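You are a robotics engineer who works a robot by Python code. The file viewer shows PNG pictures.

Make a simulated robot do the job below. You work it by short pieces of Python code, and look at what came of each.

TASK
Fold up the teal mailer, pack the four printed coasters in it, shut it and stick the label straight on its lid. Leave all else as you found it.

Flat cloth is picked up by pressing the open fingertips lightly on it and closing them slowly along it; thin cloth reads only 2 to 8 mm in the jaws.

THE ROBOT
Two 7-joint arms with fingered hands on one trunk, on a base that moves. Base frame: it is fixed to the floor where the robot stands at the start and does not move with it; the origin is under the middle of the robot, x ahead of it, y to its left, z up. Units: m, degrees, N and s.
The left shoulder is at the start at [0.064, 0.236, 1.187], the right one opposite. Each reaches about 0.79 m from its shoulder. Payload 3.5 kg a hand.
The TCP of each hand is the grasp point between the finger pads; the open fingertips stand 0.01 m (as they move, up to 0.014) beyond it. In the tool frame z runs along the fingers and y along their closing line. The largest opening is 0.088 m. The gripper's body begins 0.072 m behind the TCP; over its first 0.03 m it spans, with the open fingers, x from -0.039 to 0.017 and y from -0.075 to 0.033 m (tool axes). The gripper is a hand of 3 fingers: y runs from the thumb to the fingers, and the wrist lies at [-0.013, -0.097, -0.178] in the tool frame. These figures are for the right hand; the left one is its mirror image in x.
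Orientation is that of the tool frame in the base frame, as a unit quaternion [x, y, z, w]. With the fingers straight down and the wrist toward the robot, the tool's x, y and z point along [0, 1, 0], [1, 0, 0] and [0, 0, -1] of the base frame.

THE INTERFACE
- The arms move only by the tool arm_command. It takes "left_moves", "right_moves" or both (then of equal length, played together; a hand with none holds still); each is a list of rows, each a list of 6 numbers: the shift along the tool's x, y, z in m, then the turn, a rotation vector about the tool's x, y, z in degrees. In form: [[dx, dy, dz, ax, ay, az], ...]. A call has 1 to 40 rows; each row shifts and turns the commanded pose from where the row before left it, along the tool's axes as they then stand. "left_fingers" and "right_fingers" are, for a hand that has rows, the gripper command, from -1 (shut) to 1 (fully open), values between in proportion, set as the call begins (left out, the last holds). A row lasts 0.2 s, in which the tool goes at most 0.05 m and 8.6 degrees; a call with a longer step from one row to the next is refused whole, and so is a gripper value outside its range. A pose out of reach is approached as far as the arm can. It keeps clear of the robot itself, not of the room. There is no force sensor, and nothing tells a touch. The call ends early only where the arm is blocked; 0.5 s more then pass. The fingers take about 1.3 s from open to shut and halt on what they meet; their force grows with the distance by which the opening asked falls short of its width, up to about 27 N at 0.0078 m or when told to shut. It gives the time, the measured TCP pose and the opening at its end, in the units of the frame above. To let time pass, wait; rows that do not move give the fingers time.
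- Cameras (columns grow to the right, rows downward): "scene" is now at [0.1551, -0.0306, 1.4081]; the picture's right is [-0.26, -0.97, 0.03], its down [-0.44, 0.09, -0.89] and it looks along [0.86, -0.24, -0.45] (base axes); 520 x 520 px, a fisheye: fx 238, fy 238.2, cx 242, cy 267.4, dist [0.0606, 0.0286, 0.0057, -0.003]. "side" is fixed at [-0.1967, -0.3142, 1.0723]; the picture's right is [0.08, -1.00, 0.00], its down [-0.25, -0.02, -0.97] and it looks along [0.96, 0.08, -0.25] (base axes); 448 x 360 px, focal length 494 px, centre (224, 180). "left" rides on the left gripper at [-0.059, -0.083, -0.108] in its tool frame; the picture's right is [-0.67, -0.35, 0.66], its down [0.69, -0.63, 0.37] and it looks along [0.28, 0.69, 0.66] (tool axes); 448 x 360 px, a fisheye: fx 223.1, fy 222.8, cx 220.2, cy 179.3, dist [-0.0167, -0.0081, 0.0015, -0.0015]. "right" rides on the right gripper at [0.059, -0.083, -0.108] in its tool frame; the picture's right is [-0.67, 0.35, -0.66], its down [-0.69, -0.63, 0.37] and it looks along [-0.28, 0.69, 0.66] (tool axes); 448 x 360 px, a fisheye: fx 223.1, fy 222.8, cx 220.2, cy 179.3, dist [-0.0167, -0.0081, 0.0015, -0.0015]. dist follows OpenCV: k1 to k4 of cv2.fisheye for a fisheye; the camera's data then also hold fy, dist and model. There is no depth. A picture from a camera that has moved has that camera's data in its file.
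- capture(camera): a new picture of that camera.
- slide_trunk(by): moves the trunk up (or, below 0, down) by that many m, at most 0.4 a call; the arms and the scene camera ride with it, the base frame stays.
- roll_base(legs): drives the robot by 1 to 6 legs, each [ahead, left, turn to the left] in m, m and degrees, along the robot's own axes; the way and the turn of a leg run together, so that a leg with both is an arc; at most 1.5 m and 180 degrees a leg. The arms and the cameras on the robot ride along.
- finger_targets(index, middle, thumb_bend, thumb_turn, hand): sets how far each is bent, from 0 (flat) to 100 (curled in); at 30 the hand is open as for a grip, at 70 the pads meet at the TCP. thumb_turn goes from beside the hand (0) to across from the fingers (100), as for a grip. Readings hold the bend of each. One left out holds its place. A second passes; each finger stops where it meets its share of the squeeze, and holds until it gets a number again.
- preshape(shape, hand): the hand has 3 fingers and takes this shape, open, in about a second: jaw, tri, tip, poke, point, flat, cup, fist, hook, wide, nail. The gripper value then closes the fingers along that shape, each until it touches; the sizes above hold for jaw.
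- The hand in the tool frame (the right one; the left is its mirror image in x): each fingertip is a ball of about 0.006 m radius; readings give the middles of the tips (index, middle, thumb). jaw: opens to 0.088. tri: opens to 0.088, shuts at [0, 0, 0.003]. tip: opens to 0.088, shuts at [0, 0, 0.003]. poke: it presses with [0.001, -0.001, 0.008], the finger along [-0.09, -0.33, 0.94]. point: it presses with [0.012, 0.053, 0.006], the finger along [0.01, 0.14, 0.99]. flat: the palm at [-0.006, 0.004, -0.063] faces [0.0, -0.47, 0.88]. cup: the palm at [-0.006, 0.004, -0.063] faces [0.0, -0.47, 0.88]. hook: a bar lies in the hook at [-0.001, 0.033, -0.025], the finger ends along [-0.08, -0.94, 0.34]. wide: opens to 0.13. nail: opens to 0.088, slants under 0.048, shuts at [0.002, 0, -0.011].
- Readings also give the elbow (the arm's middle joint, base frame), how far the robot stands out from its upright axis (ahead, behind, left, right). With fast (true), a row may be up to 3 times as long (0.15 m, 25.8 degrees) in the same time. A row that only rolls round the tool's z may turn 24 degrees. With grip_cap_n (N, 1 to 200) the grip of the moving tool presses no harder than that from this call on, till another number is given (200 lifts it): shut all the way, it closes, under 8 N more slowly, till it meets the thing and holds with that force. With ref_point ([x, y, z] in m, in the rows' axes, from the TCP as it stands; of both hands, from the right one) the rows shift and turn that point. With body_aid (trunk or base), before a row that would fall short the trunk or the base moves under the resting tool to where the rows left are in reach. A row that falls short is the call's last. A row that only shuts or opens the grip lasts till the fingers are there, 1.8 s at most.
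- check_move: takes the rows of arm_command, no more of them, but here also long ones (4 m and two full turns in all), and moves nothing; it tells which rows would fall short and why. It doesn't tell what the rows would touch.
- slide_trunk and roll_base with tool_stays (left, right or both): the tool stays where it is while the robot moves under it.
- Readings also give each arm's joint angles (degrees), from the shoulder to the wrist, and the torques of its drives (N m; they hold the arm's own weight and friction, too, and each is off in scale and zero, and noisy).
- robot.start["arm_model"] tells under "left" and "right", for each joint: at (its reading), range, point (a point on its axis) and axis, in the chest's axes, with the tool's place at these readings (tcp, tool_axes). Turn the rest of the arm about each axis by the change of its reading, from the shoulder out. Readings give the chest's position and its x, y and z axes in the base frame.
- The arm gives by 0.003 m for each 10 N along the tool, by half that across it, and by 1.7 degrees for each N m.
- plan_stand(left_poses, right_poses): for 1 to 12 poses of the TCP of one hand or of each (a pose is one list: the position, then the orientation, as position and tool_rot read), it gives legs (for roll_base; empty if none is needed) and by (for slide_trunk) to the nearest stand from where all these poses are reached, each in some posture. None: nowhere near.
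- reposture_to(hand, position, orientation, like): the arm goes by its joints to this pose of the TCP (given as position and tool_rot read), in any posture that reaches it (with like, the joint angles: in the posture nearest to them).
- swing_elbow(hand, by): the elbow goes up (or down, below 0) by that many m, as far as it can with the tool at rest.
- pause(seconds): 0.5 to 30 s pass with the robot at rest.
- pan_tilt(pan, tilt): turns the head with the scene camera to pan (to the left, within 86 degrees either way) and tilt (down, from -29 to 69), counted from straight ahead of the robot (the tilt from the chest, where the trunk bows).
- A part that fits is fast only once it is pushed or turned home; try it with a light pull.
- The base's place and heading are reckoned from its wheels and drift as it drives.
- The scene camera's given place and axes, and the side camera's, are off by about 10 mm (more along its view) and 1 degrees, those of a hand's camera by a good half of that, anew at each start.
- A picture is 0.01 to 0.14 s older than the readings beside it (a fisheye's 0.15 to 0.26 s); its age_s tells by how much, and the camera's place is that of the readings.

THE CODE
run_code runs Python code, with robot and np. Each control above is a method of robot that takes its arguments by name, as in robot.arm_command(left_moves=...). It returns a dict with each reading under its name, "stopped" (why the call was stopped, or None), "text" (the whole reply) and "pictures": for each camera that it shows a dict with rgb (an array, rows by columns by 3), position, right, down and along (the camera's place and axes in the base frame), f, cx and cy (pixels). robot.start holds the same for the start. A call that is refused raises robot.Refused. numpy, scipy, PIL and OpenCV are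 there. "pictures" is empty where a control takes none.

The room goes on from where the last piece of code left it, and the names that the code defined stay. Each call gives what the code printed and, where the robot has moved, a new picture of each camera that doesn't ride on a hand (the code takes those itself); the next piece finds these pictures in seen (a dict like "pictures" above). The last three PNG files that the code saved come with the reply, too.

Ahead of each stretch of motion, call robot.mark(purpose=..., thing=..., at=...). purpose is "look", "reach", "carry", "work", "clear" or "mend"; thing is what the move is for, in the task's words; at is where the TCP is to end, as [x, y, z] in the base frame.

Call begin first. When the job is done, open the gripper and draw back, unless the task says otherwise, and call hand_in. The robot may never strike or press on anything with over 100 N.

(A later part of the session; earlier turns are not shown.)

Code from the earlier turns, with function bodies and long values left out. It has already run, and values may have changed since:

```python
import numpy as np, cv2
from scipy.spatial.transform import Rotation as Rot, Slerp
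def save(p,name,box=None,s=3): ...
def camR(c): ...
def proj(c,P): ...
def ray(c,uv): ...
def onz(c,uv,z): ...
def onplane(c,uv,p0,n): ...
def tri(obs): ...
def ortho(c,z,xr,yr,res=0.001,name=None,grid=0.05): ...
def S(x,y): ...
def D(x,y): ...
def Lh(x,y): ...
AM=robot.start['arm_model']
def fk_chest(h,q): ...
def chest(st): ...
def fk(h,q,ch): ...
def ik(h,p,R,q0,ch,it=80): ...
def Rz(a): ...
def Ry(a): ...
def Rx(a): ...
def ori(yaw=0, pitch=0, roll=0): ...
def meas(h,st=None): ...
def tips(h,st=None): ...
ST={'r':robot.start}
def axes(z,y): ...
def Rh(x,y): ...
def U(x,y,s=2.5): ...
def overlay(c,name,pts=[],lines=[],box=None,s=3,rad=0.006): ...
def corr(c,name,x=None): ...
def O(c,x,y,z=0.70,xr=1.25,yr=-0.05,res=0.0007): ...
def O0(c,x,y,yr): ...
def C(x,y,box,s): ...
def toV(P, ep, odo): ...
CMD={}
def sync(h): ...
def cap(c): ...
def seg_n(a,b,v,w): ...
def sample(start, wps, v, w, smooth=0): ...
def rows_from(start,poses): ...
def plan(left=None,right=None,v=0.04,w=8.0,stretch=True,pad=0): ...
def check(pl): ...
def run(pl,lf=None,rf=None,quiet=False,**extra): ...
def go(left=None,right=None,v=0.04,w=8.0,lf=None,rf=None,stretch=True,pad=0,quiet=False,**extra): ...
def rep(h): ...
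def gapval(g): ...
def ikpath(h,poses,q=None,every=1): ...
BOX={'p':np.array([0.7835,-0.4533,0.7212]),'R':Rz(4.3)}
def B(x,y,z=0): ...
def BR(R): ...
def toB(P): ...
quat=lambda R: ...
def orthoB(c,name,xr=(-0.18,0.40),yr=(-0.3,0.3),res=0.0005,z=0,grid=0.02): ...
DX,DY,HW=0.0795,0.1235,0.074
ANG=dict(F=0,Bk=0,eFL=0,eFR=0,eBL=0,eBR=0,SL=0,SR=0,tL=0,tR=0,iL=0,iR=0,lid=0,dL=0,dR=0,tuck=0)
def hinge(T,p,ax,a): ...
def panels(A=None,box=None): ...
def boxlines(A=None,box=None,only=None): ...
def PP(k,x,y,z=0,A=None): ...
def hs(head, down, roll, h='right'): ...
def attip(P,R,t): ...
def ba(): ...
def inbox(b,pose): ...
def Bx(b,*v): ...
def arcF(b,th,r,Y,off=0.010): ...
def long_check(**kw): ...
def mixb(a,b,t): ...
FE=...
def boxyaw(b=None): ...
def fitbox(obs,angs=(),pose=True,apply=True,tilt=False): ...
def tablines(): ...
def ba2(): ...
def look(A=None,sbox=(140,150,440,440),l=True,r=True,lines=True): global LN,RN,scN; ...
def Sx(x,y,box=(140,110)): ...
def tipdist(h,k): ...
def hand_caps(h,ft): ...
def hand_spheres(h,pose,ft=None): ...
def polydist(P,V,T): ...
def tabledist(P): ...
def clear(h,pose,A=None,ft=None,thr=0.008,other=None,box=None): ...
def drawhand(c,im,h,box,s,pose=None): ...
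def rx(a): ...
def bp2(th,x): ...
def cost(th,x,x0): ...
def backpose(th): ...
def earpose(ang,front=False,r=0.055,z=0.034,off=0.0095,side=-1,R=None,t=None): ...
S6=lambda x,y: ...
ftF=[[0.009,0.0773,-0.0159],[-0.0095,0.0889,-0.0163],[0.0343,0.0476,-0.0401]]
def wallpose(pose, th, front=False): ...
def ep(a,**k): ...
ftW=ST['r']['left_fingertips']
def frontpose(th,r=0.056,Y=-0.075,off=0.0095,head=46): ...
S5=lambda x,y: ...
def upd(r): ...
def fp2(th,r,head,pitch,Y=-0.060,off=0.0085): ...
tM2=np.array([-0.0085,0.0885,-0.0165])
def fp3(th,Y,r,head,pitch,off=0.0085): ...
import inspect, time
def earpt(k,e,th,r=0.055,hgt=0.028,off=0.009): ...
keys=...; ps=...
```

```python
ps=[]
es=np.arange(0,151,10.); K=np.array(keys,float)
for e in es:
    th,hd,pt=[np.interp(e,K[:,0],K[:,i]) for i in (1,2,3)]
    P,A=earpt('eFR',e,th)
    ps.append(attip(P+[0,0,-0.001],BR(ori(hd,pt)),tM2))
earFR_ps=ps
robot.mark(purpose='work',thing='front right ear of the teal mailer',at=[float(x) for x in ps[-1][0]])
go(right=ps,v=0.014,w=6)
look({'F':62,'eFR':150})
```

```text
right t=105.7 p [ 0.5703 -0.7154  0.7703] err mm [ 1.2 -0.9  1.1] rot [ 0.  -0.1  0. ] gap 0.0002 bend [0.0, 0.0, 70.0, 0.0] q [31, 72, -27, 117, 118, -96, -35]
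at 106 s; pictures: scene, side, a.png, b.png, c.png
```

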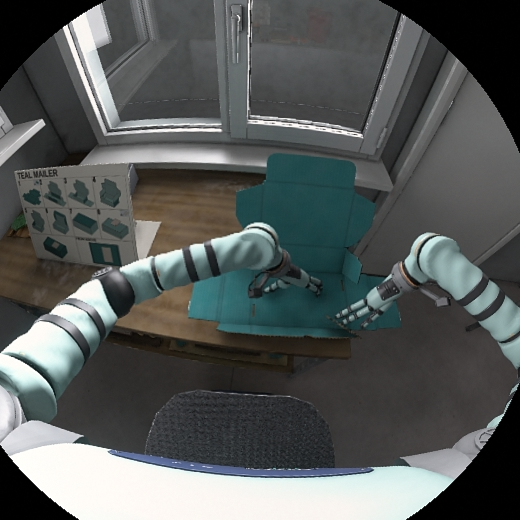

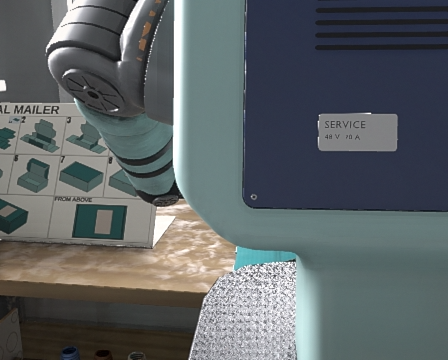

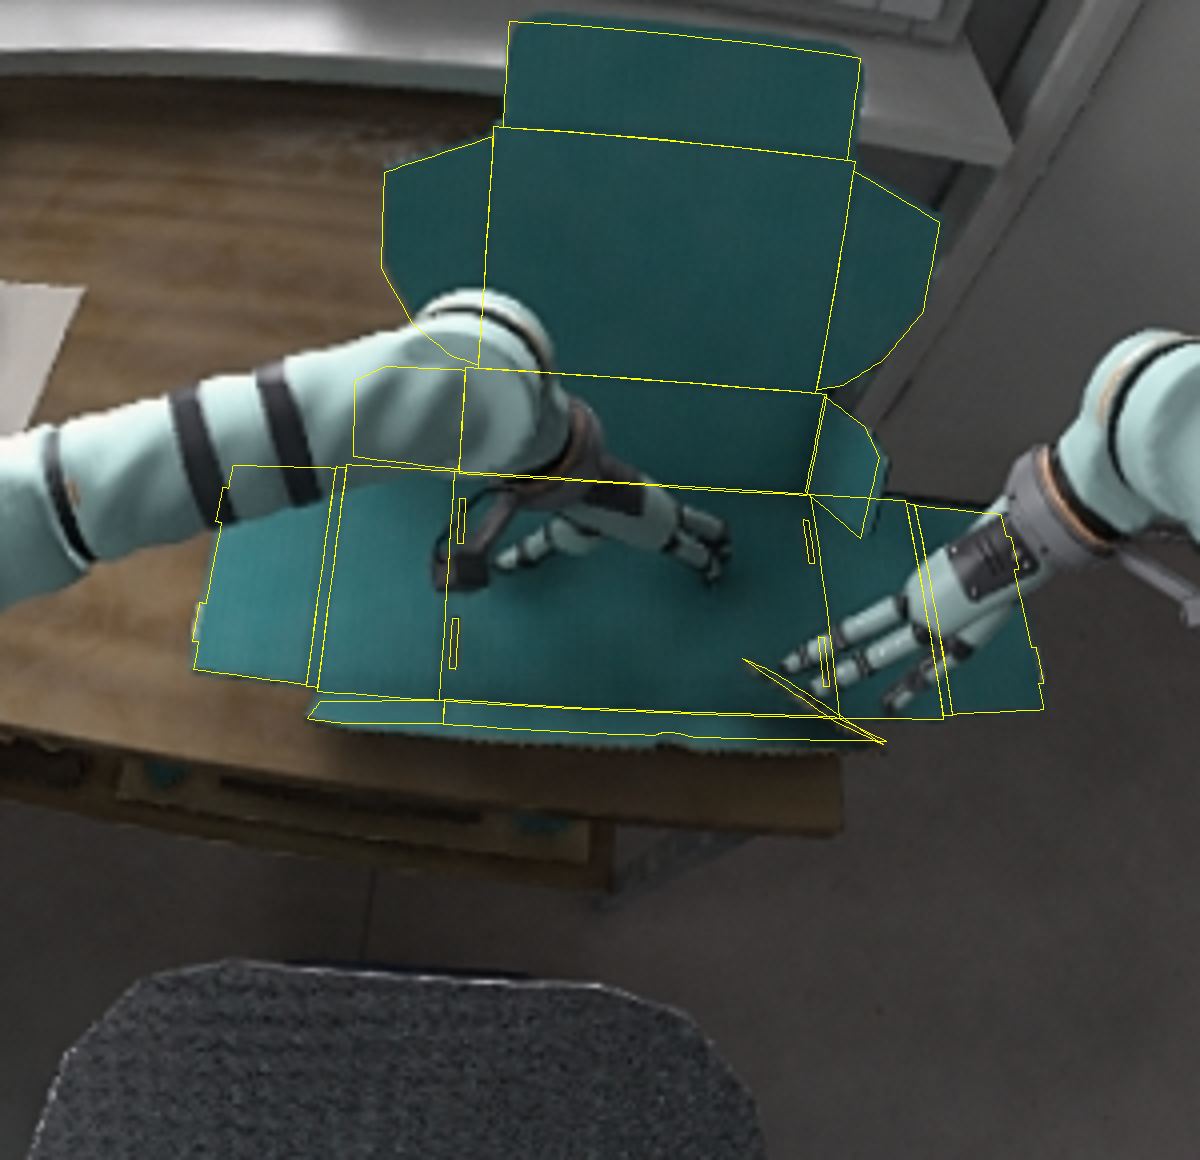

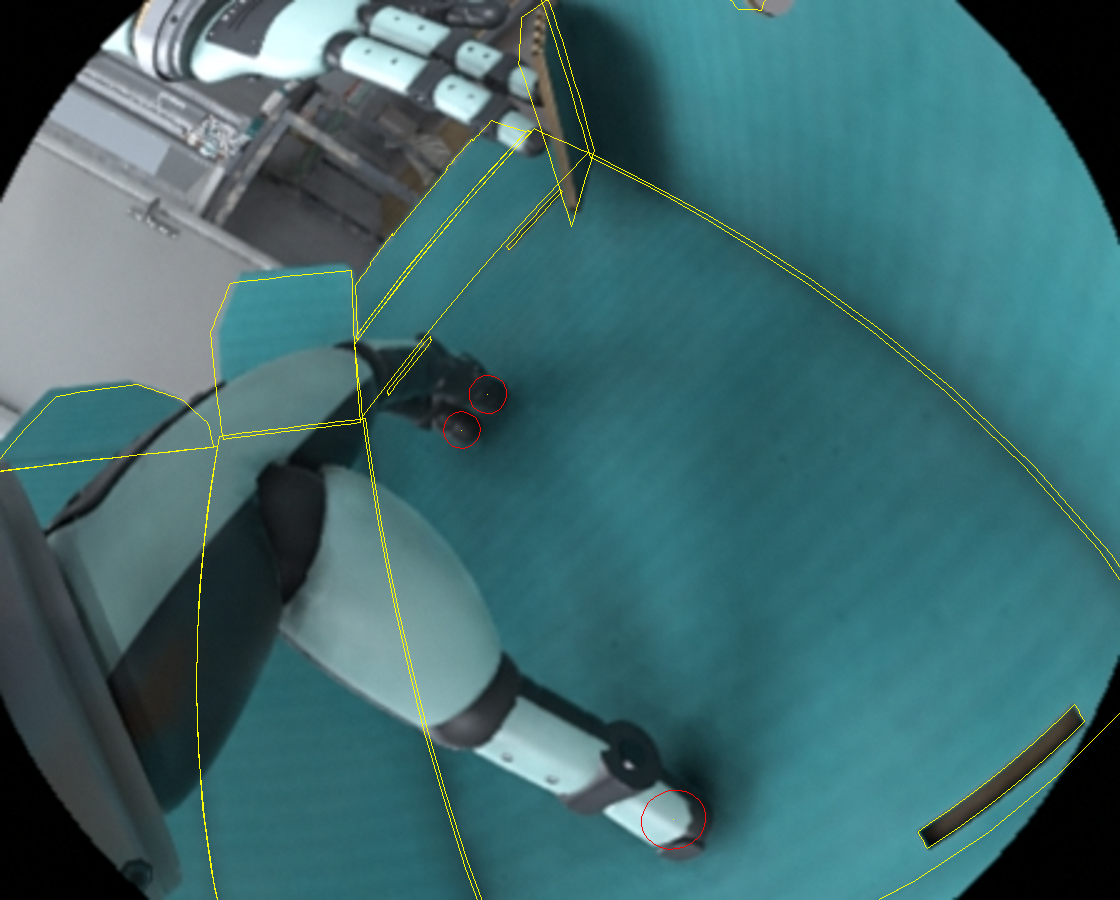

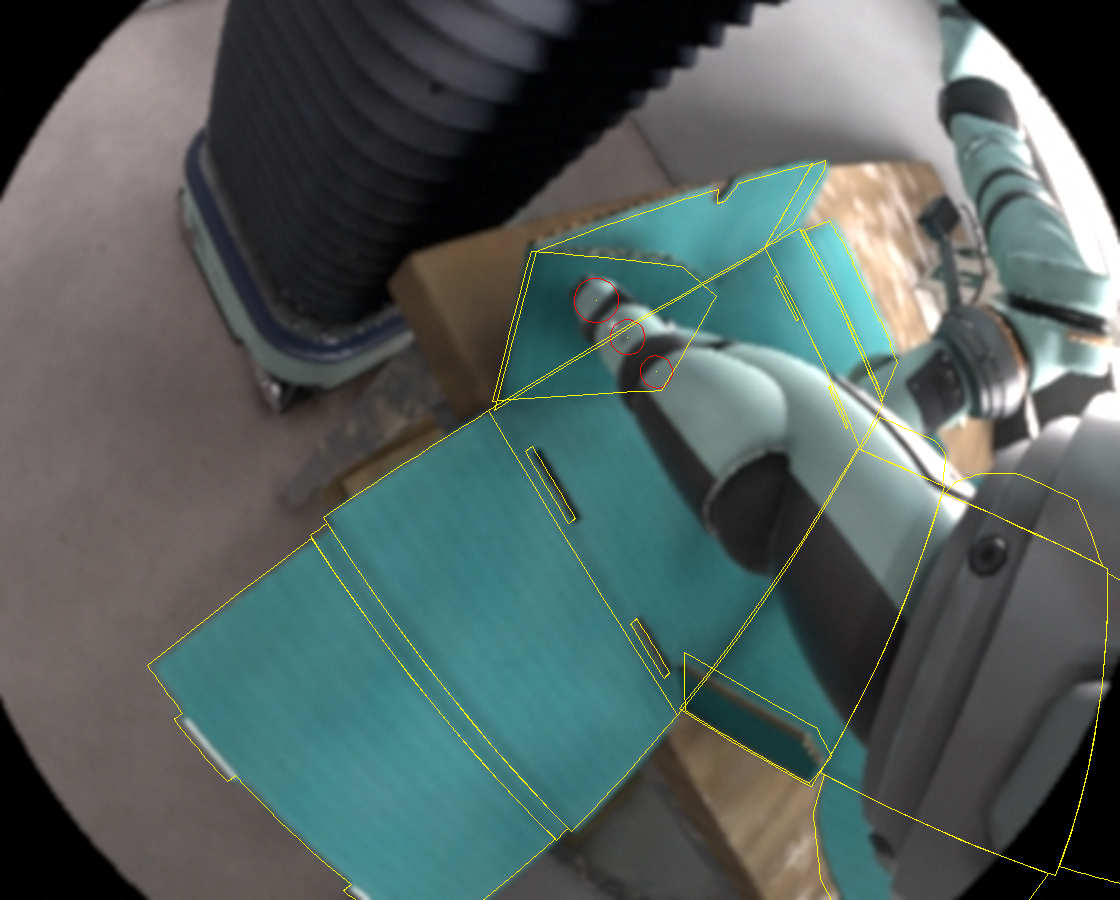

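```python
ANG.update(eFR=81,F=75,eBR=76)
fF=np.array([0,0.88,0.47]); fF/=np.linalg.norm(fF); nF=np.array([0,-0.47,0.88]); nF/=np.linalg.norm(nF)
MF=np.stack([np.array([1.,0,0]),nF*-1,fF],1)   # x, back-of-hand, finger dir
print(np.linalg.det(MF))
def flat(head,down,roll,h='right'):
    return hs(head,down,roll,h)@MF.T
print(BOX['R'].T@CMD['right'][1]@fF, flat(106,44,0)@fF, np.degrees(Rot.from_matrix(flat(106,44,0).T@BOX['R'].T@CMD['right'][1]).magnitude()))
print('left cmd',toB(CMD['left'][0]),(BOX['R'].T@CMD['left'][1]).round(3))
LH2=(B(-0.003,0.042,toB(CMD['left'][0])[2]),BR(ori(-42,-2)))
for A in ({'Bk':90,'lid':35,'F':90},{'Bk':90,'lid':40,'F':75}):
    print(clear('left',(LH2[0]+[0,0,0.007],LH2[1]),A,ftW,0.02))
ikpath('left',[LH2])
def lidpose(th,ph,roll,x=0.245,y=-0.092,off=0.0095,head=100,down=12):
    return attip(PP('lid',x,y,-off,{'Bk':th,'lid':ph}),BR(flat(head,down,roll)),tM2)
ps=[]
for th,ph,roll in ((53,2,95),(70,3,88),(88,6,80),(90,20,72),(90,36,62)):
    p=lidpose(th,ph,roll); ps.append(p)
    print(th,ph,toB(p[0]+p[1]@tM2).round(3),clear('right',p,{'Bk':th,'lid':ph},ftF,0.006,other=(LH2,ftW)))
ikpath('right',ps)
```

```text
1.0
[-0.1979  0.6902 -0.696 ] [-0.1983  0.6915 -0.6947] 0.10626982080187479
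left cmd [ 0.0095  0.0251 -0.0087] [[ 1.     0.003 -0.   ]
 [ 0.003 -0.999  0.033]
 [ 0.    -0.033 -0.999]]
{'base:f': -3, 'base:th': 3, 'F:th': 19, 'Bk:f': 19, 'lid:wrist': 9, 'tuck:wrist': 7, 'dL:wrist': 10, 'table:f': 0, 'table:th': 6}
{'base:f': -3, 'base:th': 3, 'Bk:f': 19, 'lid:ring': 16, 'lid:wrist': -5, 'tuck:wrist': -9, 'dL:wrist': -3, 'table:f': 0, 'table:th': 6}
[ 0.613 -0.508  0.714] [ 54  15 -59  99  48 -87  62] 0.0 0.0 elbow [ 0.48 -0.16  0.86]
53 2 [ 0.183 -0.092  0.128] {'lid:f': -6, 'dR:f': -8, 'dR:th': 4, 'dR:palm': -6}
70 3 [ 0.139 -0.092  0.153] {'lid:f': -7, 'dR:f': -6, 'dR:th': -4, 'dR:palm': 1}
88 6 [ 0.084 -0.092  0.165] {'lid:f': -6, 'dR:f': -1, 'dR:th': 2}
90 20 [ 0.056 -0.092  0.161] {'lid:f': -3, 'dR:f': 2}
90 36 [ 0.032 -0.092  0.151] {'lid:f': 0, 'dR:f': 4}
[ 0.755 -0.717  0.878] [  59   45   37   18  163 -164  106] 0.112 58.0 elbow [ 0.49 -0.84  0.96]
[ 0.71  -0.718  0.897] [  59   44   37   16  163 -164  118] 0.093 72.9 elbow [ 0.49 -0.83  0.96]
[ 0.655 -0.72   0.9  ] [ 116   56   21    2  164 -164   95] 0.432 39.2 elbow [ 0.51 -0.8   1.23]
[ 0.628 -0.721  0.889] [  93    7  -81    2  164 -164    6] 0.155 67.5 elbow [ 0.56 -0.57  1.02]
[ 0.607 -0.722  0.87 ] [  86   -1  -99    2  164 -164  -12] 0.168 83.7 elbow [ 0.53 -0.54  0.97]
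at 106 s; pictures: none, as the robot has not moved
```

```python
def reach(h,wps,q=None,start=None,v=0.03,w=10,ch=None):
    q=np.array(ST['r'][h+'_joint angles'] if q is None else q,float); ch=ch or chest(ST['r'])
    start=start or fk(h,q,ch)[:2]
    f,T=sample(start,wps,v,w); n=max(1,int(np.ceil(T))); rg=np.array(AM[h]['range']); mar=1e9; Q=[]; err=0
    for i in range(n):
        p,R=f(T*(i+1)/n); q,e,a,pts=ik(h,p,R,q,ch,40); Q.append(q); err=max(err,e+a*0.0035)
        mar=min(mar,np.minimum(q-rg[:,0],rg[:,1]-q).min())
        if err>0.02: break
    return err,mar,np.array(Q)
for head in (60,75,90,105):
    for down in (10,25,40):
        s=''
        for roll in (-30,0,30,60,90):
            ps=[lidpose(53,2,roll,head=head,down=down),lidpose(90,36,roll,head=head,down=down)]
            e,m,Q=reach('right',ps)
            s+=' %3d:%s'%(roll,'%4d'%m if e<0.003 else '   x')
        print(head,down,s)
print(np.round(AM['right']['axis'],2),np.round(AM['right']['point'],3),AM['right']['at'])
```

```text
60 10  -30:  20   0:  25  30:  24  60:   6  90:   1
60 25  -30:  16   0:  22  30:  28  60:  12  90:   2
60 40  -30:  15   0:  21  30:  26  60:  15  90:   5
75 10  -30:  31   0:  29  30:  11  60:   1  90:   x
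75 25  -30:  27   0:  32  30:  17  60:   1  90:   x
75 40  -30:  24   0:  30  30:  21  60:   6  90:   1
90 10  -30:  28   0:  17  30:   x  60:   x  90:   x
90 25  -30:  31   0:  23  30:   9  60:   x  90:   x
90 40  -30:  31   0:  29  30:  14  60:   0  90:   x
105 10  -30:   x   0:   x  30:   x  60:   x  90:   x
105 25  -30:  25   0:   x  30:   x  60:   x  90:   x
105 40  -30:  31   0:  23  30:   x  60:   x  90:   x
[[-0.   -0.95  0.3 ]
 [-0.8   0.18  0.58]
 [-0.04 -0.97  0.25]
 [ 0.51  0.19  0.84]
 [ 0.74  0.4  -0.54]
 [ 0.95 -0.22  0.21]
 [ 0.69 -0.   -0.73]] [[ 0.038 -0.171  0.001]
 [ 0.025 -0.237  0.005]
 [ 0.022 -0.324  0.028]
 [ 0.038 -0.533  0.066]
 [ 0.119 -0.522  0.015]
 [ 0.262 -0.443 -0.09 ]
 [ 0.3   -0.444 -0.13 ]] [-37.45, 103.49, 6.81, 123.66, 44.49, -30.13, 75.1]
at 106 s; pictures: none, as the robot has not moved
```

```python
tT=np.array([0.0335,0.048,-0.040])
def pathclear(h,poses,A,ft,thr=0.005,other=None,skip=(),box=None):
    out={}
    for i,p in enumerate(poses):
        o=other(i) if callable(other) else other
        for k,v in clear(h,p,A(i) if callable(A) else A,ft,thr,other=o,box=box).items():
            if k in skip: continue
            if k not in out or v<out[k][0]: out[k]=(v,i)
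    return out
def lidp(th,ph,x=0.22,y=-0.104,off=0.0095,head=92,down=22,roll=-12):
    return attip(PP('lid',x,y,-off,{'Bk':th,'lid':ph}),BR(flat(head,down,roll)),tT)
for th,ph in ((53,2),(70,3),(88,6),(90,20),(90,36)):
    p=lidp(th,ph); print(th,ph,toB(p[0]+p[1]@tT).round(3),clear('right',p,{'Bk':th,'lid':ph},ftF,0.008,other=(LH2,ftW)))
wa=[earFR_ps[i] for i in (13,11,9)]+[attip(B(-0.015,-0.155,0.04),BR(flat(84,34,0)),tM2),attip(B(0.12,-0.158,0.04),BR(flat(88,26,-6)),tM2),attip(B(0.215,-0.135,0.055),BR(flat(92,22,-12)),tM2),lidp(53,2,off=0.025)]
pl=plan(right=wa,v=0.035,w=8)['right']; print(len(pl))
print(pathclear('right',pl[3:],None,ftF,0.012))
e,m,Q=reach('right',wa+[lidp(70,3),lidp(90,36)]); print(e,m,Q[-1].round())
```

```text
53 2 [ 0.169 -0.104  0.108] {'lid:th': 0, 'dR:f': 7, 'dR:th': -1, 'dR:palm': -10}
70 3 [ 0.132 -0.104  0.129] {'lid:th': 0, 'dR:th': 3, 'dR:palm': 7}
88 6 [ 0.086 -0.104  0.14 ] {'lid:th': 0, 'dR:th': 3}
90 20 [ 0.064 -0.104  0.138] {'lid:th': 0, 'dR:th': 3}
90 36 [ 0.047 -0.104  0.131] {'lid:th': 0, 'dR:th': 2}
15
{'eFR:f': (-5, 0), 'eBR:f': (10, 2), 'dR:palm': (5, 11)}
0.030656934348685213 4.760861981267672 [  76.   37.   14.    7.   88. -109.  -92.]
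at 106 s; pictures: none, as the robot has not moved
```

```python
res=[]
q0=np.array([45,45,0,60,130,-120,-60.])
for x in (0.175,0.195):
  for head in (82,88,94):
    for down in (5,12,20):
      for roll in (-10,5,20):
        p=lidp(53,2,x=x,y=-0.106,off=0.014,head=head,down=down,roll=roll)
        c=clear('right',p,{'Bk':53,'lid':2},ftF,0.003)
        if c: continue
        e,m,Q=reach('right',[p],v=0.05,w=15)
        print(x,head,down,roll,round(e,3),round(m),Q[-1].round())
```

```text
0.175 82 5 5 0.002 11 [  67.   32.    6.   13.  116. -112.  -68.]
0.175 82 5 20 0.019 15 [  64.   33.   -2.   17.  126. -119.  -49.]
0.175 82 12 5 0.0 28 [  62.   38.  -21.   30.  133. -103.  -61.]
0.175 82 12 20 0.009 17 [  66.   32.    5.   19.  113. -119.  -46.]
0.175 88 5 -10 0.001 12 [  68.   32.    7.   14.  115. -112.  -83.]
0.175 88 5 5 0.02 17 [  65.   32.   -2.   19.  124. -117.  -64.]
0.175 88 5 20 0.034 7 [  70.   32.  -14.    9.  136. -121.  -54.]
0.175 88 12 5 0.009 17 [  68.   32.    4.   19.  111. -116.  -63.]
0.175 88 12 20 0.023 6 [  72.   32.  -13.    8.  127. -120.  -54.]
0.175 88 20 20 0.014 20 [  68.   33.   -8.   22.  117. -120.  -44.]
0.175 94 5 -10 0.019 20 [  65.   32.    2.   22.  121. -116.  -79.]
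0.175 94 5 5 0.035 18 [  66.   33.   -9.   20.  131. -121.  -64.]
0.175 94 5 20 0.052 17 [  65.   34.  -15.   22.  140. -126.  -47.]
0.175 94 12 -10 0.005 6 [  74.   32.    1.    8.  111. -112.  -86.]
0.175 94 12 5 0.024 16 [  69.   33.   -8.   18.  122. -119.  -65.]
0.175 94 12 20 0.038 5 [  74.   32.  -20.    7.  133. -124.  -54.]
0.175 94 20 5 0.012 17 [  71.   32.   -4.   19.  110. -117.  -63.]
0.175 94 20 20 0.026 6 [  76.   32.  -19.    8.  124. -121.  -54.]
0.195 82 5 5 0.006 14 [  67.   32.    8.   16.  114. -114.  -64.]
0.195 82 5 20 0.021 6 [  71.   33.   -7.    8.  130. -119.  -53.]
0.195 82 12 20 0.014 19 [  67.   33.   -2.   21.  120. -118.  -44.]
0.195 88 5 -10 0.005 6 [  73.   32.    8.    8.  112. -111.  -84.]
0.195 88 5 5 0.023 15 [  68.   33.   -3.   17.  125. -117.  -63.]
0.195 88 5 20 0.038 4 [  73.   33.  -15.    6.  138. -124.  -53.]
0.195 88 12 5 0.015 20 [  68.   33.   -2.   22.  117. -116.  -60.]
0.195 88 12 20 0.028 6 [  74.   33.  -14.    8.  129. -121.  -52.]
0.195 88 20 20 0.019 17 [  71.   34.  -12.   19.  120. -120.  -44.]
0.195 94 5 -10 0.021 6 [  74.   32.   -1.    8.  122. -116.  -84.]
0.195 94 5 5 0.038 6 [  73.   33.  -13.    8.  134. -121.  -68.]
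0.195 94 5 20 0.055 17 [  68.   33.   -6.   19.  133. -131.  -44.]
0.195 94 12 -10 0.012 17 [  70.   32.    4.   19.  112. -116.  -78.]
0.195 94 12 5 0.028 6 [  76.   32.  -13.    8.  125. -118.  -69.]
0.195 94 12 20 0.045 2 [  77.   32.  -17.    4.  131. -126.  -54.]
0.195 94 20 5 0.018 19 [  72.   33.  -10.   21.  116. -117.  -61.]
0.195 94 20 20 0.032 6 [  77.   32.  -20.    8.  125. -122.  -52.]
at 106 s; pictures: none, as the robot has not moved
```

```python
iT=np.array([0.009,0.0785,-0.019])
def tuckp(th,ph,gap=0.0,head=62,down=15,roll=0,x=0.338,back=0.022):
    E=PP('tuck',x,-0.107,-0.0014,{'Bk':th,'lid':ph})
    return attip(E,BR(flat(head,down,roll)),iT-back*fF+np.array([0.0085+gap,0,0]))
arc=[(53,2,10),(62,2,8),(72,3,5),(82,4,2),(90,7,0),(90,17,-4),(90,26,-7),(90,35,-10)]
for th,ph,roll in arc:
    p=tuckp(th,ph,roll=roll); print(th,ph,toB(p[0]+p[1]@iT).round(3),clear('right',p,{'Bk':th,'lid':ph},ftF,0.012,other=(LH2,ftW)))
p0=tuckp(53,2,gap=0.016,roll=10)
wa=[earFR_ps[i] for i in (13,11,9)]+[attip(B(-0.015,-0.158,0.06),BR(flat(78,32,0)),tM2),attip(B(0.09,-0.165,0.17),BR(flat(66,20,6)),tM2),(p0[0]-p0[1]@fF*0.045+[0,0,0.004],p0[1]),p0]
plR=plan(right=wa[:3],v=0.025,w=8)['right']; n1=len(plR)
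f,T=sample(plR[-1],wa[3:],0.04,8); n2=int(np.ceil(T)); plR+= [f(T*(i+1)/n2) for i in range(n2)]
print(n1,n2,pathclear('right',plR[n1:],None,ftF,0.012))
e,m,Q=reach('right',wa+[tuckp(th,ph,roll=r) for th,ph,r in arc]); print(e,m,Q[::4].round())
LH2=(B(-0.004,0.042,-0.0087),BR(ori(-40,-2)))
up=np.array([0,0,0.016])
wl=[(CMD['left'][0]+up,CMD['left'][1],0.016),(LH2[0]+up,LH2[1]),(LH2[0],LH2[1],0.008)]
f,T=sample(CMD['left'],wl,0.03,7.5); plL=[CMD['left']]*n1+[f(T*(i+1)/n2) for i in range(n2)]; print(T)
print(pathclear('left',plL,None,ftW,0.012,skip=('base:f','base:th','table:f','table:th')))
print(clear('left',(LH2[0]+[0,0,0.007],LH2[1]),{'Bk':90,'lid':35,'F':90},ftW,0.02))
check({'left':plL,'right':plR});
```

```text
53 2 [ 0.247 -0.093  0.202] {'tuck:f': -1}
62 2 [ 0.212 -0.092  0.223] {'tuck:f': 0}
72 3 [ 0.168 -0.092  0.241] {'tuck:f': 0}
82 4 [ 0.12  -0.092  0.25 ] {'tuck:f': 0}
90 7 [ 0.075 -0.092  0.25 ] {'tuck:f': 0}
90 17 [ 0.043 -0.092  0.244] {'tuck:f': 0, 'tuck:th': 12}
90 26 [ 0.016 -0.092  0.234] {'tuck:f': 0, 'tuck:th': 10}
90 35 [-0.009 -0.092  0.219] {'tuck:f': 0, 'tuck:th': 8}
4 10 {'tuck:th': (7, 9)}
0.00019403923863581496 16.913531076112747 [[ 26.  73. -23. 114. 118. -90. -35.]
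 [ 11.  78.  -7. 104. 129. -79. -42.]
 [ 29.  75. -10.  91. 140. -85. -29.]
 [ 57.  60. -19.  62. 136. -96. -25.]
 [ 62.  53. -19.  61. 128. -94. -21.]
 [ 39.  68.  -5.  99. 128. -86. -11.]
 [  4.  67.  20. 127. 120. -78. -17.]]
9.640317480325354
{}
{'base:f': -3, 'base:th': 3, 'F:th': 16, 'Bk:f': 19, 'lid:wrist': 11, 'tuck:wrist': 9, 'dL:wrist': 13, 'table:f': 0, 'table:th': 6}
every row is in reach
left fingertips at the last pose, as now bent (base frame): [[0.659, -0.553, 0.718], [0.669, -0.543, 0.717], [0.562, -0.465, 0.724]]
right fingertips at the last pose, as now bent (base frame): [[0.876, -0.649, 0.927], [0.896, -0.651, 0.921], [0.839, -0.67, 0.942]]
at 106 s; pictures: scene, side
```

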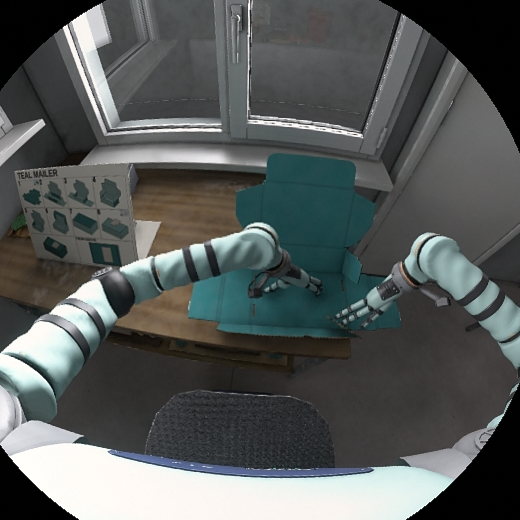

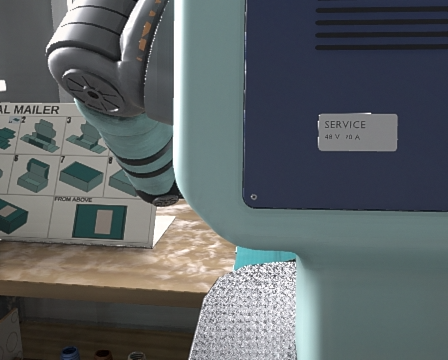

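```python
up=np.array([0,0,0.019])
wl=[(CMD['left'][0]+up,CMD['left'][1],0.019),(LH2[0]+up,LH2[1]),(LH2[0],LH2[1],0.008)]
f,T=sample(CMD['left'],wl,0.03,7.7); plL=[CMD['left']]*n1+[f(T*(i+1)/n2) for i in range(n2)]; print(T)
robot.mark(purpose='reach',thing='lid of the teal mailer (to stand the back wall up)',at=[float(x) for x in p0[0]])
run({'left':plL,'right':plR})
look()
```

```text
9.842841701615605
left t=109.1 p [ 0.6101 -0.5068  0.7196] err mm [-2.3  0.8  6.1] rot [-1.2 -1.6  0.3] gap 0.1246 bend [18.0, 17.0, 0.0, 100.0] q [54, 17, -61, 102, 46, -87, 67]
right t=109.1 p [ 0.8403 -0.7134  0.8895] err mm [-1.1  1.8  5.2] rot [-0.2 -0.3  0.1] gap 0.0806 bend [0.0, 0.0, 70.0, 0.0] q [70, 50, -27, 45, 132, -94, -28]
at 109 s; pictures: scene, side, a.png, b.png, c.png
```

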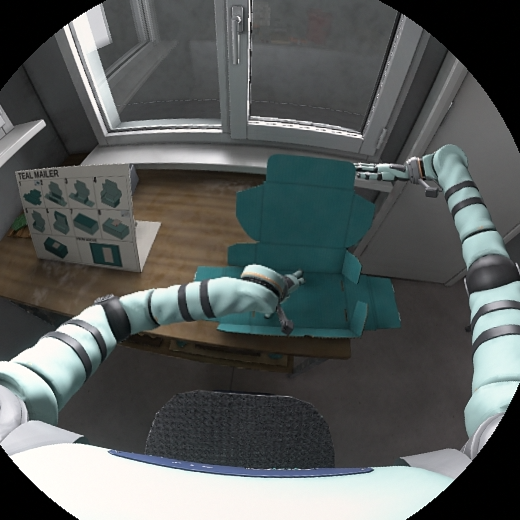

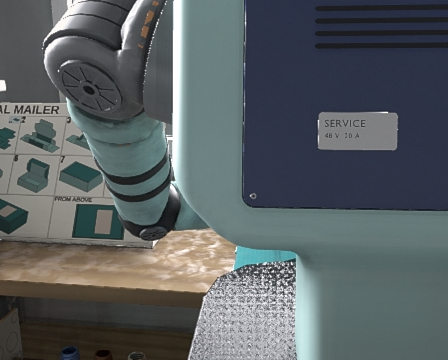

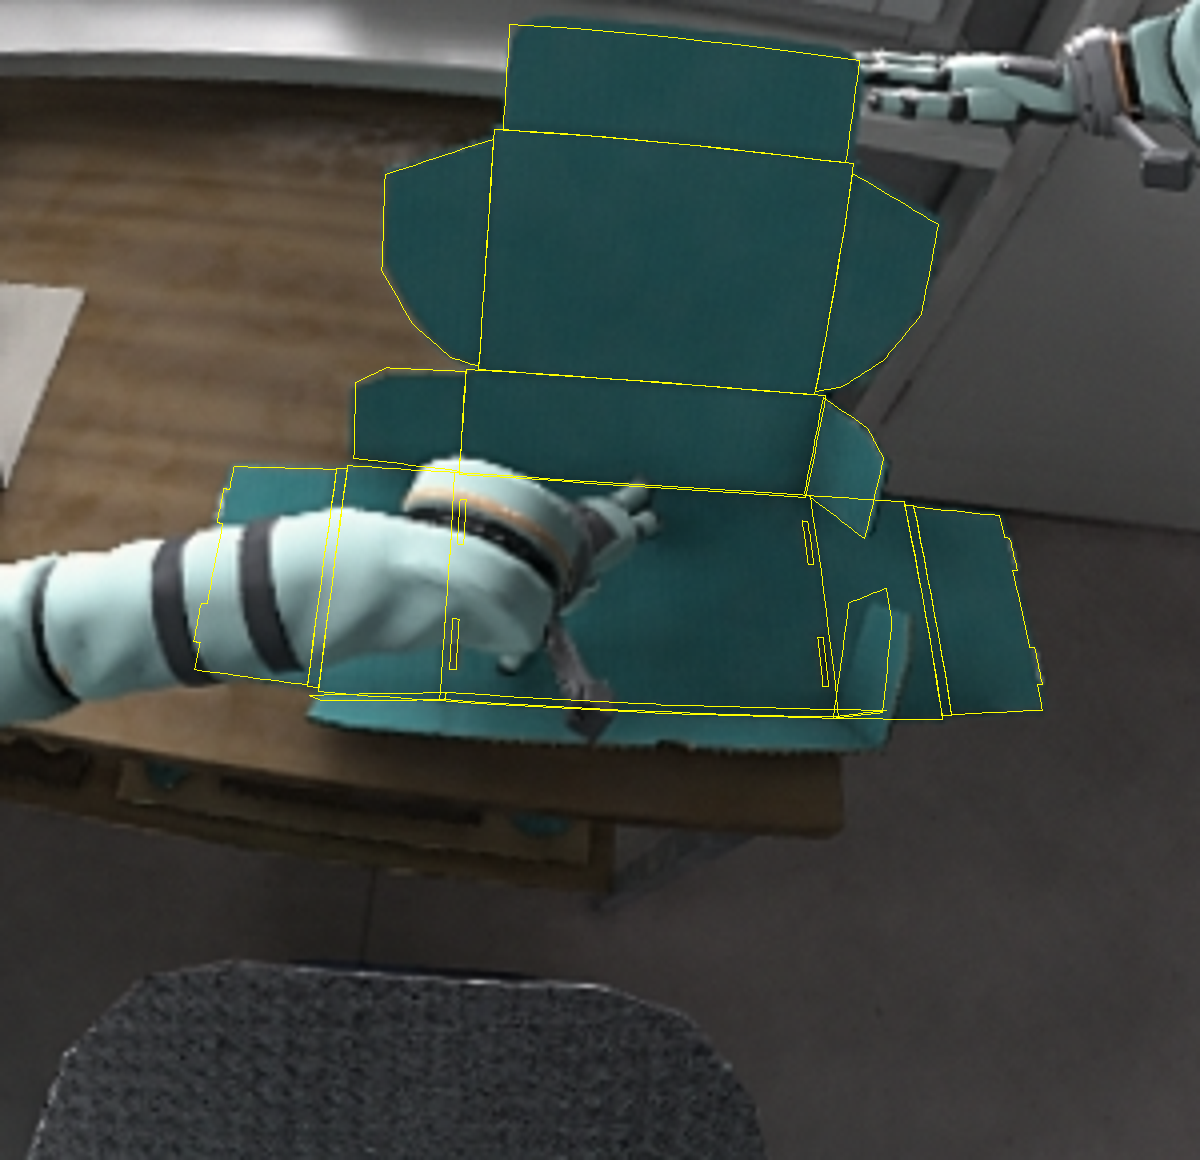

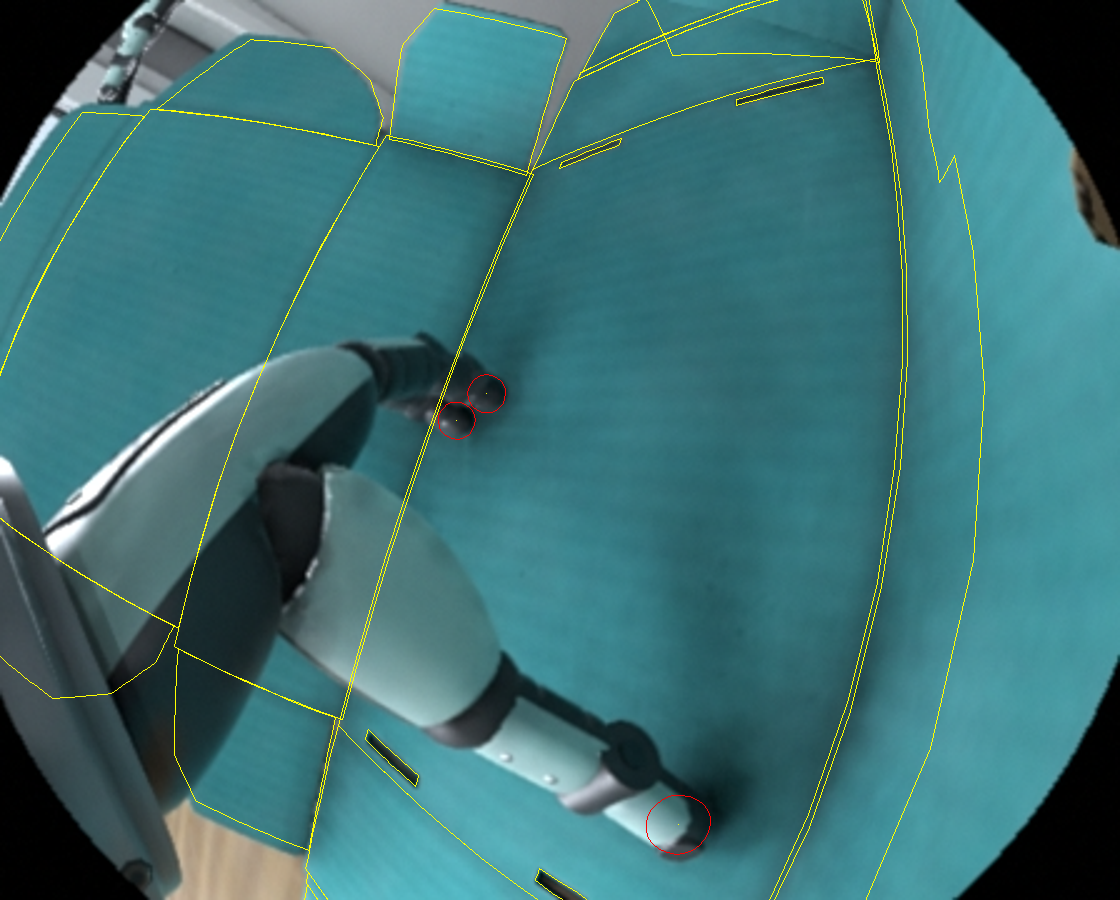

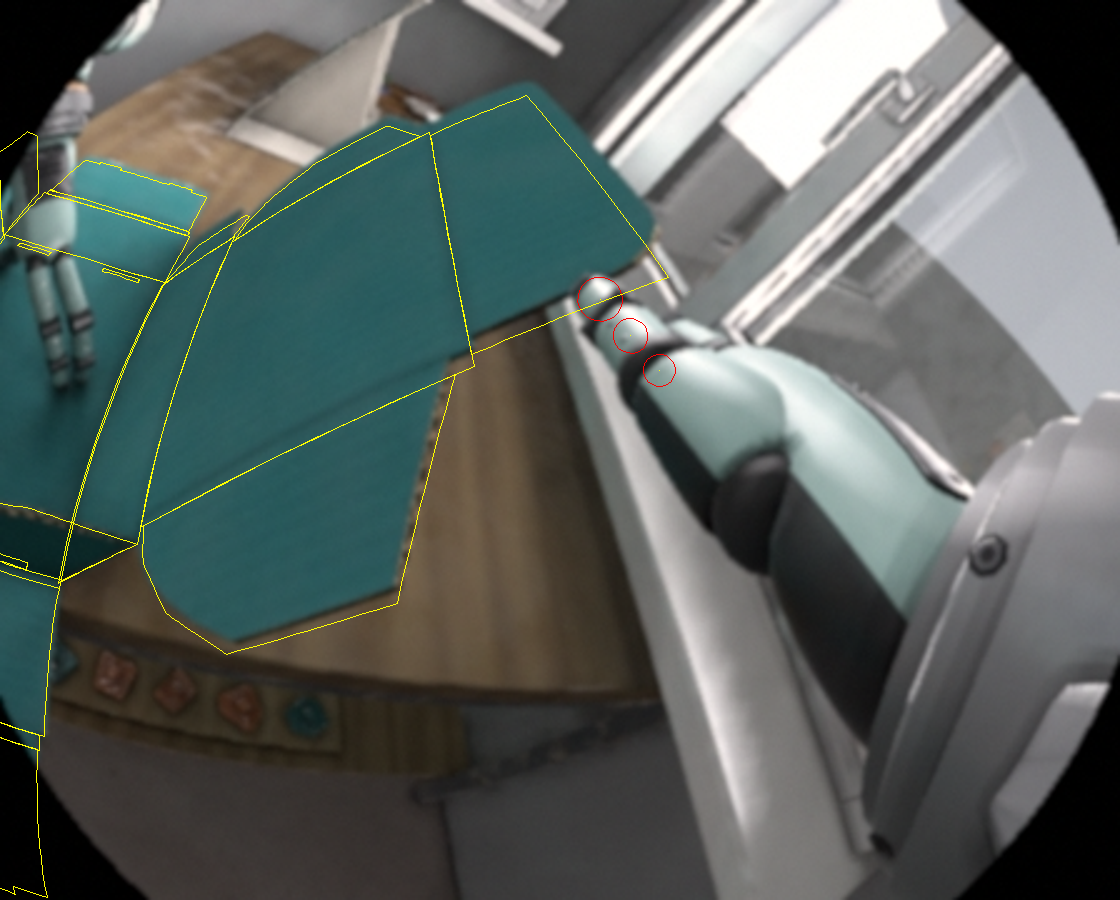

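```python
ANG.update(F=60,eFR=70)
dz=np.array([0,0.0,-0.003])
lid_ps=[(lambda p:(p[0]+dz+[0,0.003,0],p[1]))(tuckp(th,ph,roll=r)) for th,ph,r in arc]
robot.mark(purpose='work',thing='back wall and lid of the teal mailer',at=[float(x) for x in lid_ps[-1][0]])
go(right=[lid_ps[0]+(0.015,)]+lid_ps[1:5]+[p+(0.02,) for p in lid_ps[5:]],v=0.028,w=6)
look({'Bk':90,'lid':35},sbox=(140,110,440,400))
```

```text
right t=112.2 p [ 0.5876 -0.7091  0.9065] err mm [-0.9  0.9  1.8] rot [ 0.3 -0.3 -0.2] gap 0.0001 bend [0.0, 0.0, 70.0, 0.0] q [-1, 78, 16, 128, 120, -61, -24]
at 112 s; pictures: scene, side, a.png, b.png, c.png
```

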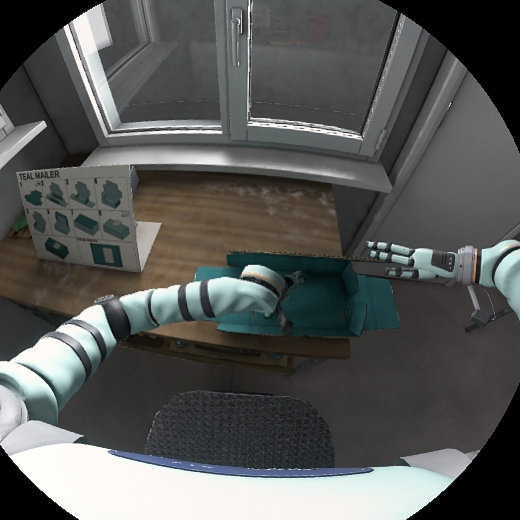

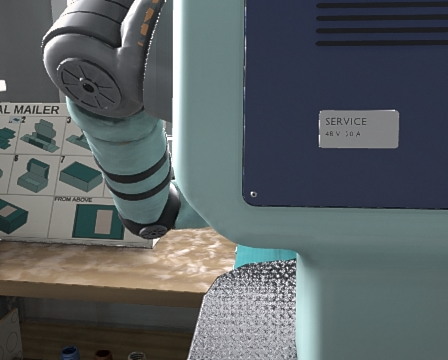

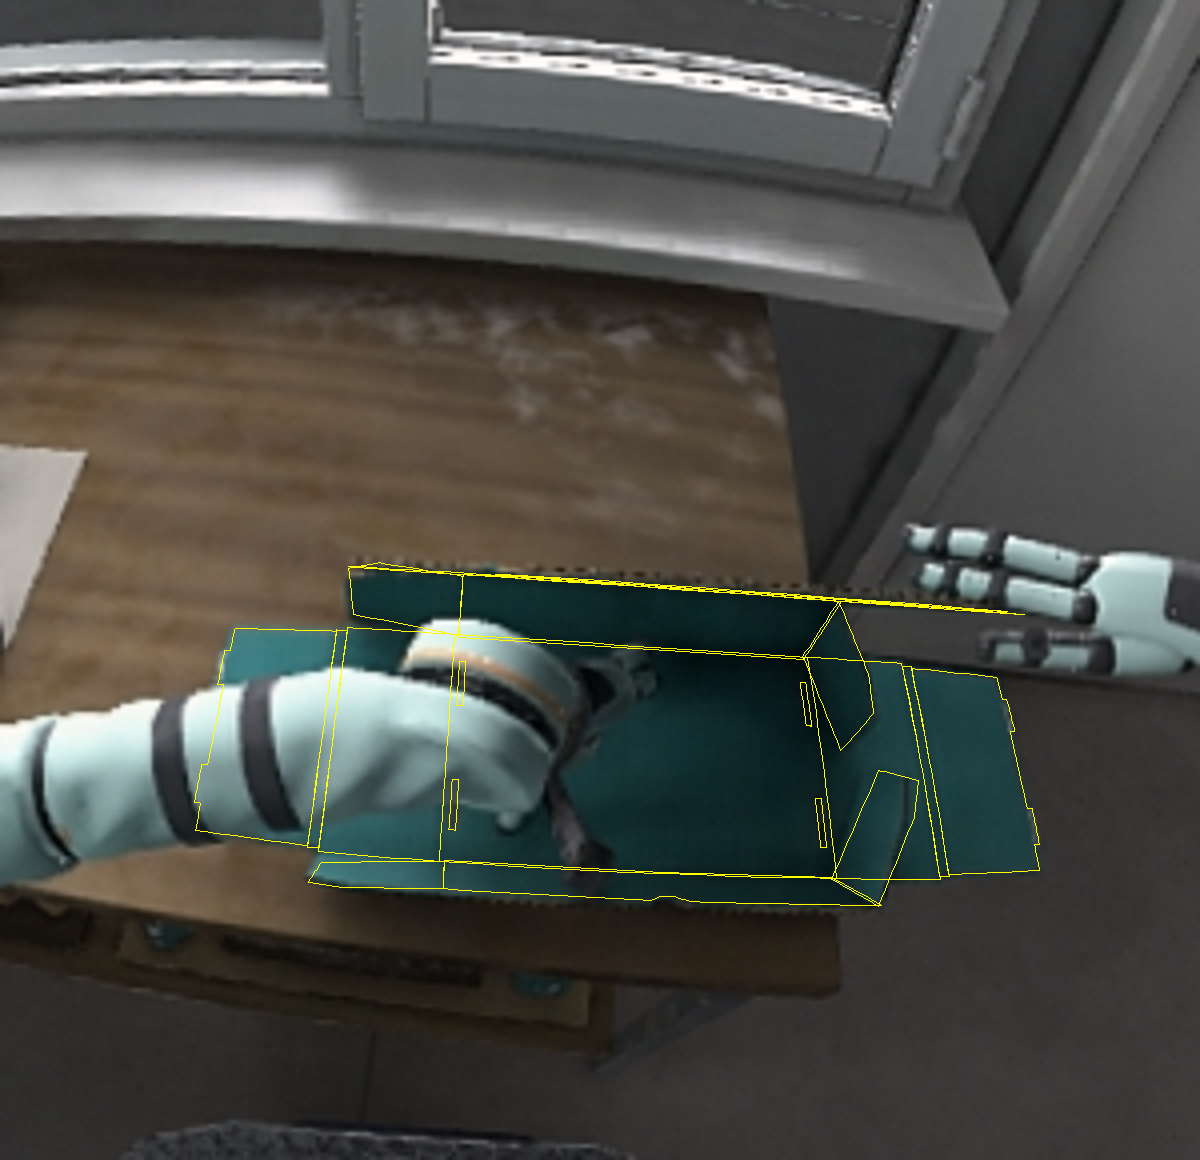

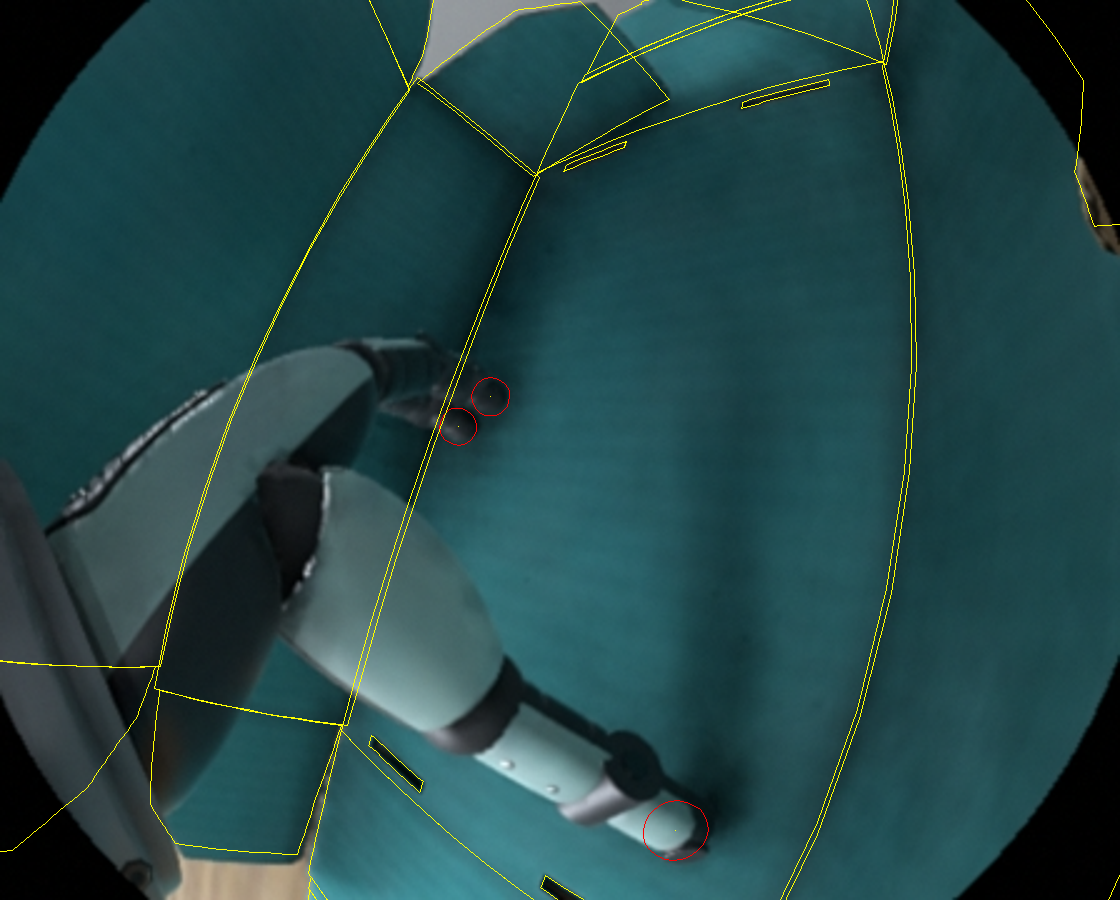

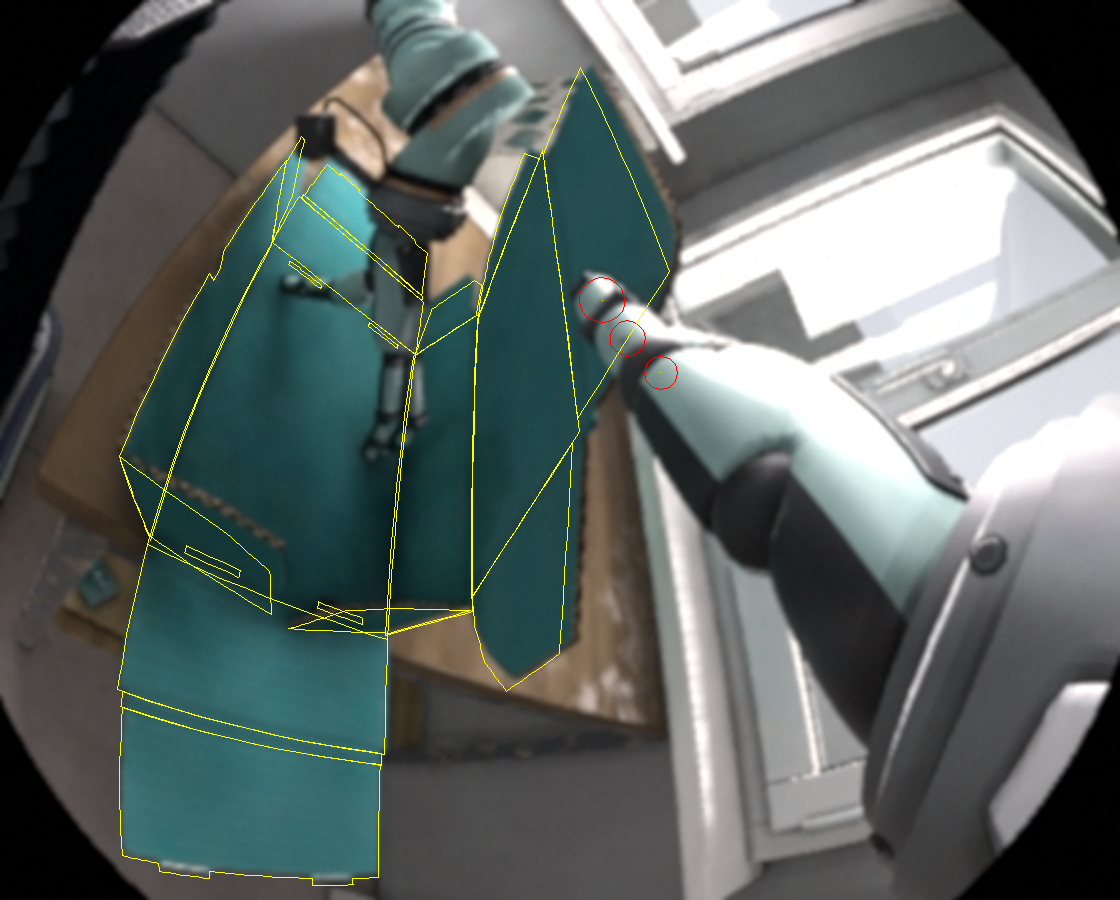

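```python
pe=tuckp(88,2,gap=0.008,roll=0); pe=(pe[0]+dz,pe[1])
robot.mark(purpose='clear',thing='lid of the teal mailer',at=[float(x) for x in pe[0]])
go(right=[lid_ps[6],lid_ps[5],lid_ps[4],pe],v=0.02,w=6)
look({'Bk':85,'lid':17},sbox=(140,110,440,400))
```

```text
right t=113.9 p [ 0.6928 -0.7143  0.9384] err mm [-3.  -0.3  4. ] rot [ 0.  -0.5  0.1] gap 0.0001 bend [0.0, 0.0, 70.0, 0.0] q [38, 77, -13, 102, 132, -73, -19]
at 114 s; pictures: scene, side, a.png, b.png, c.png
```

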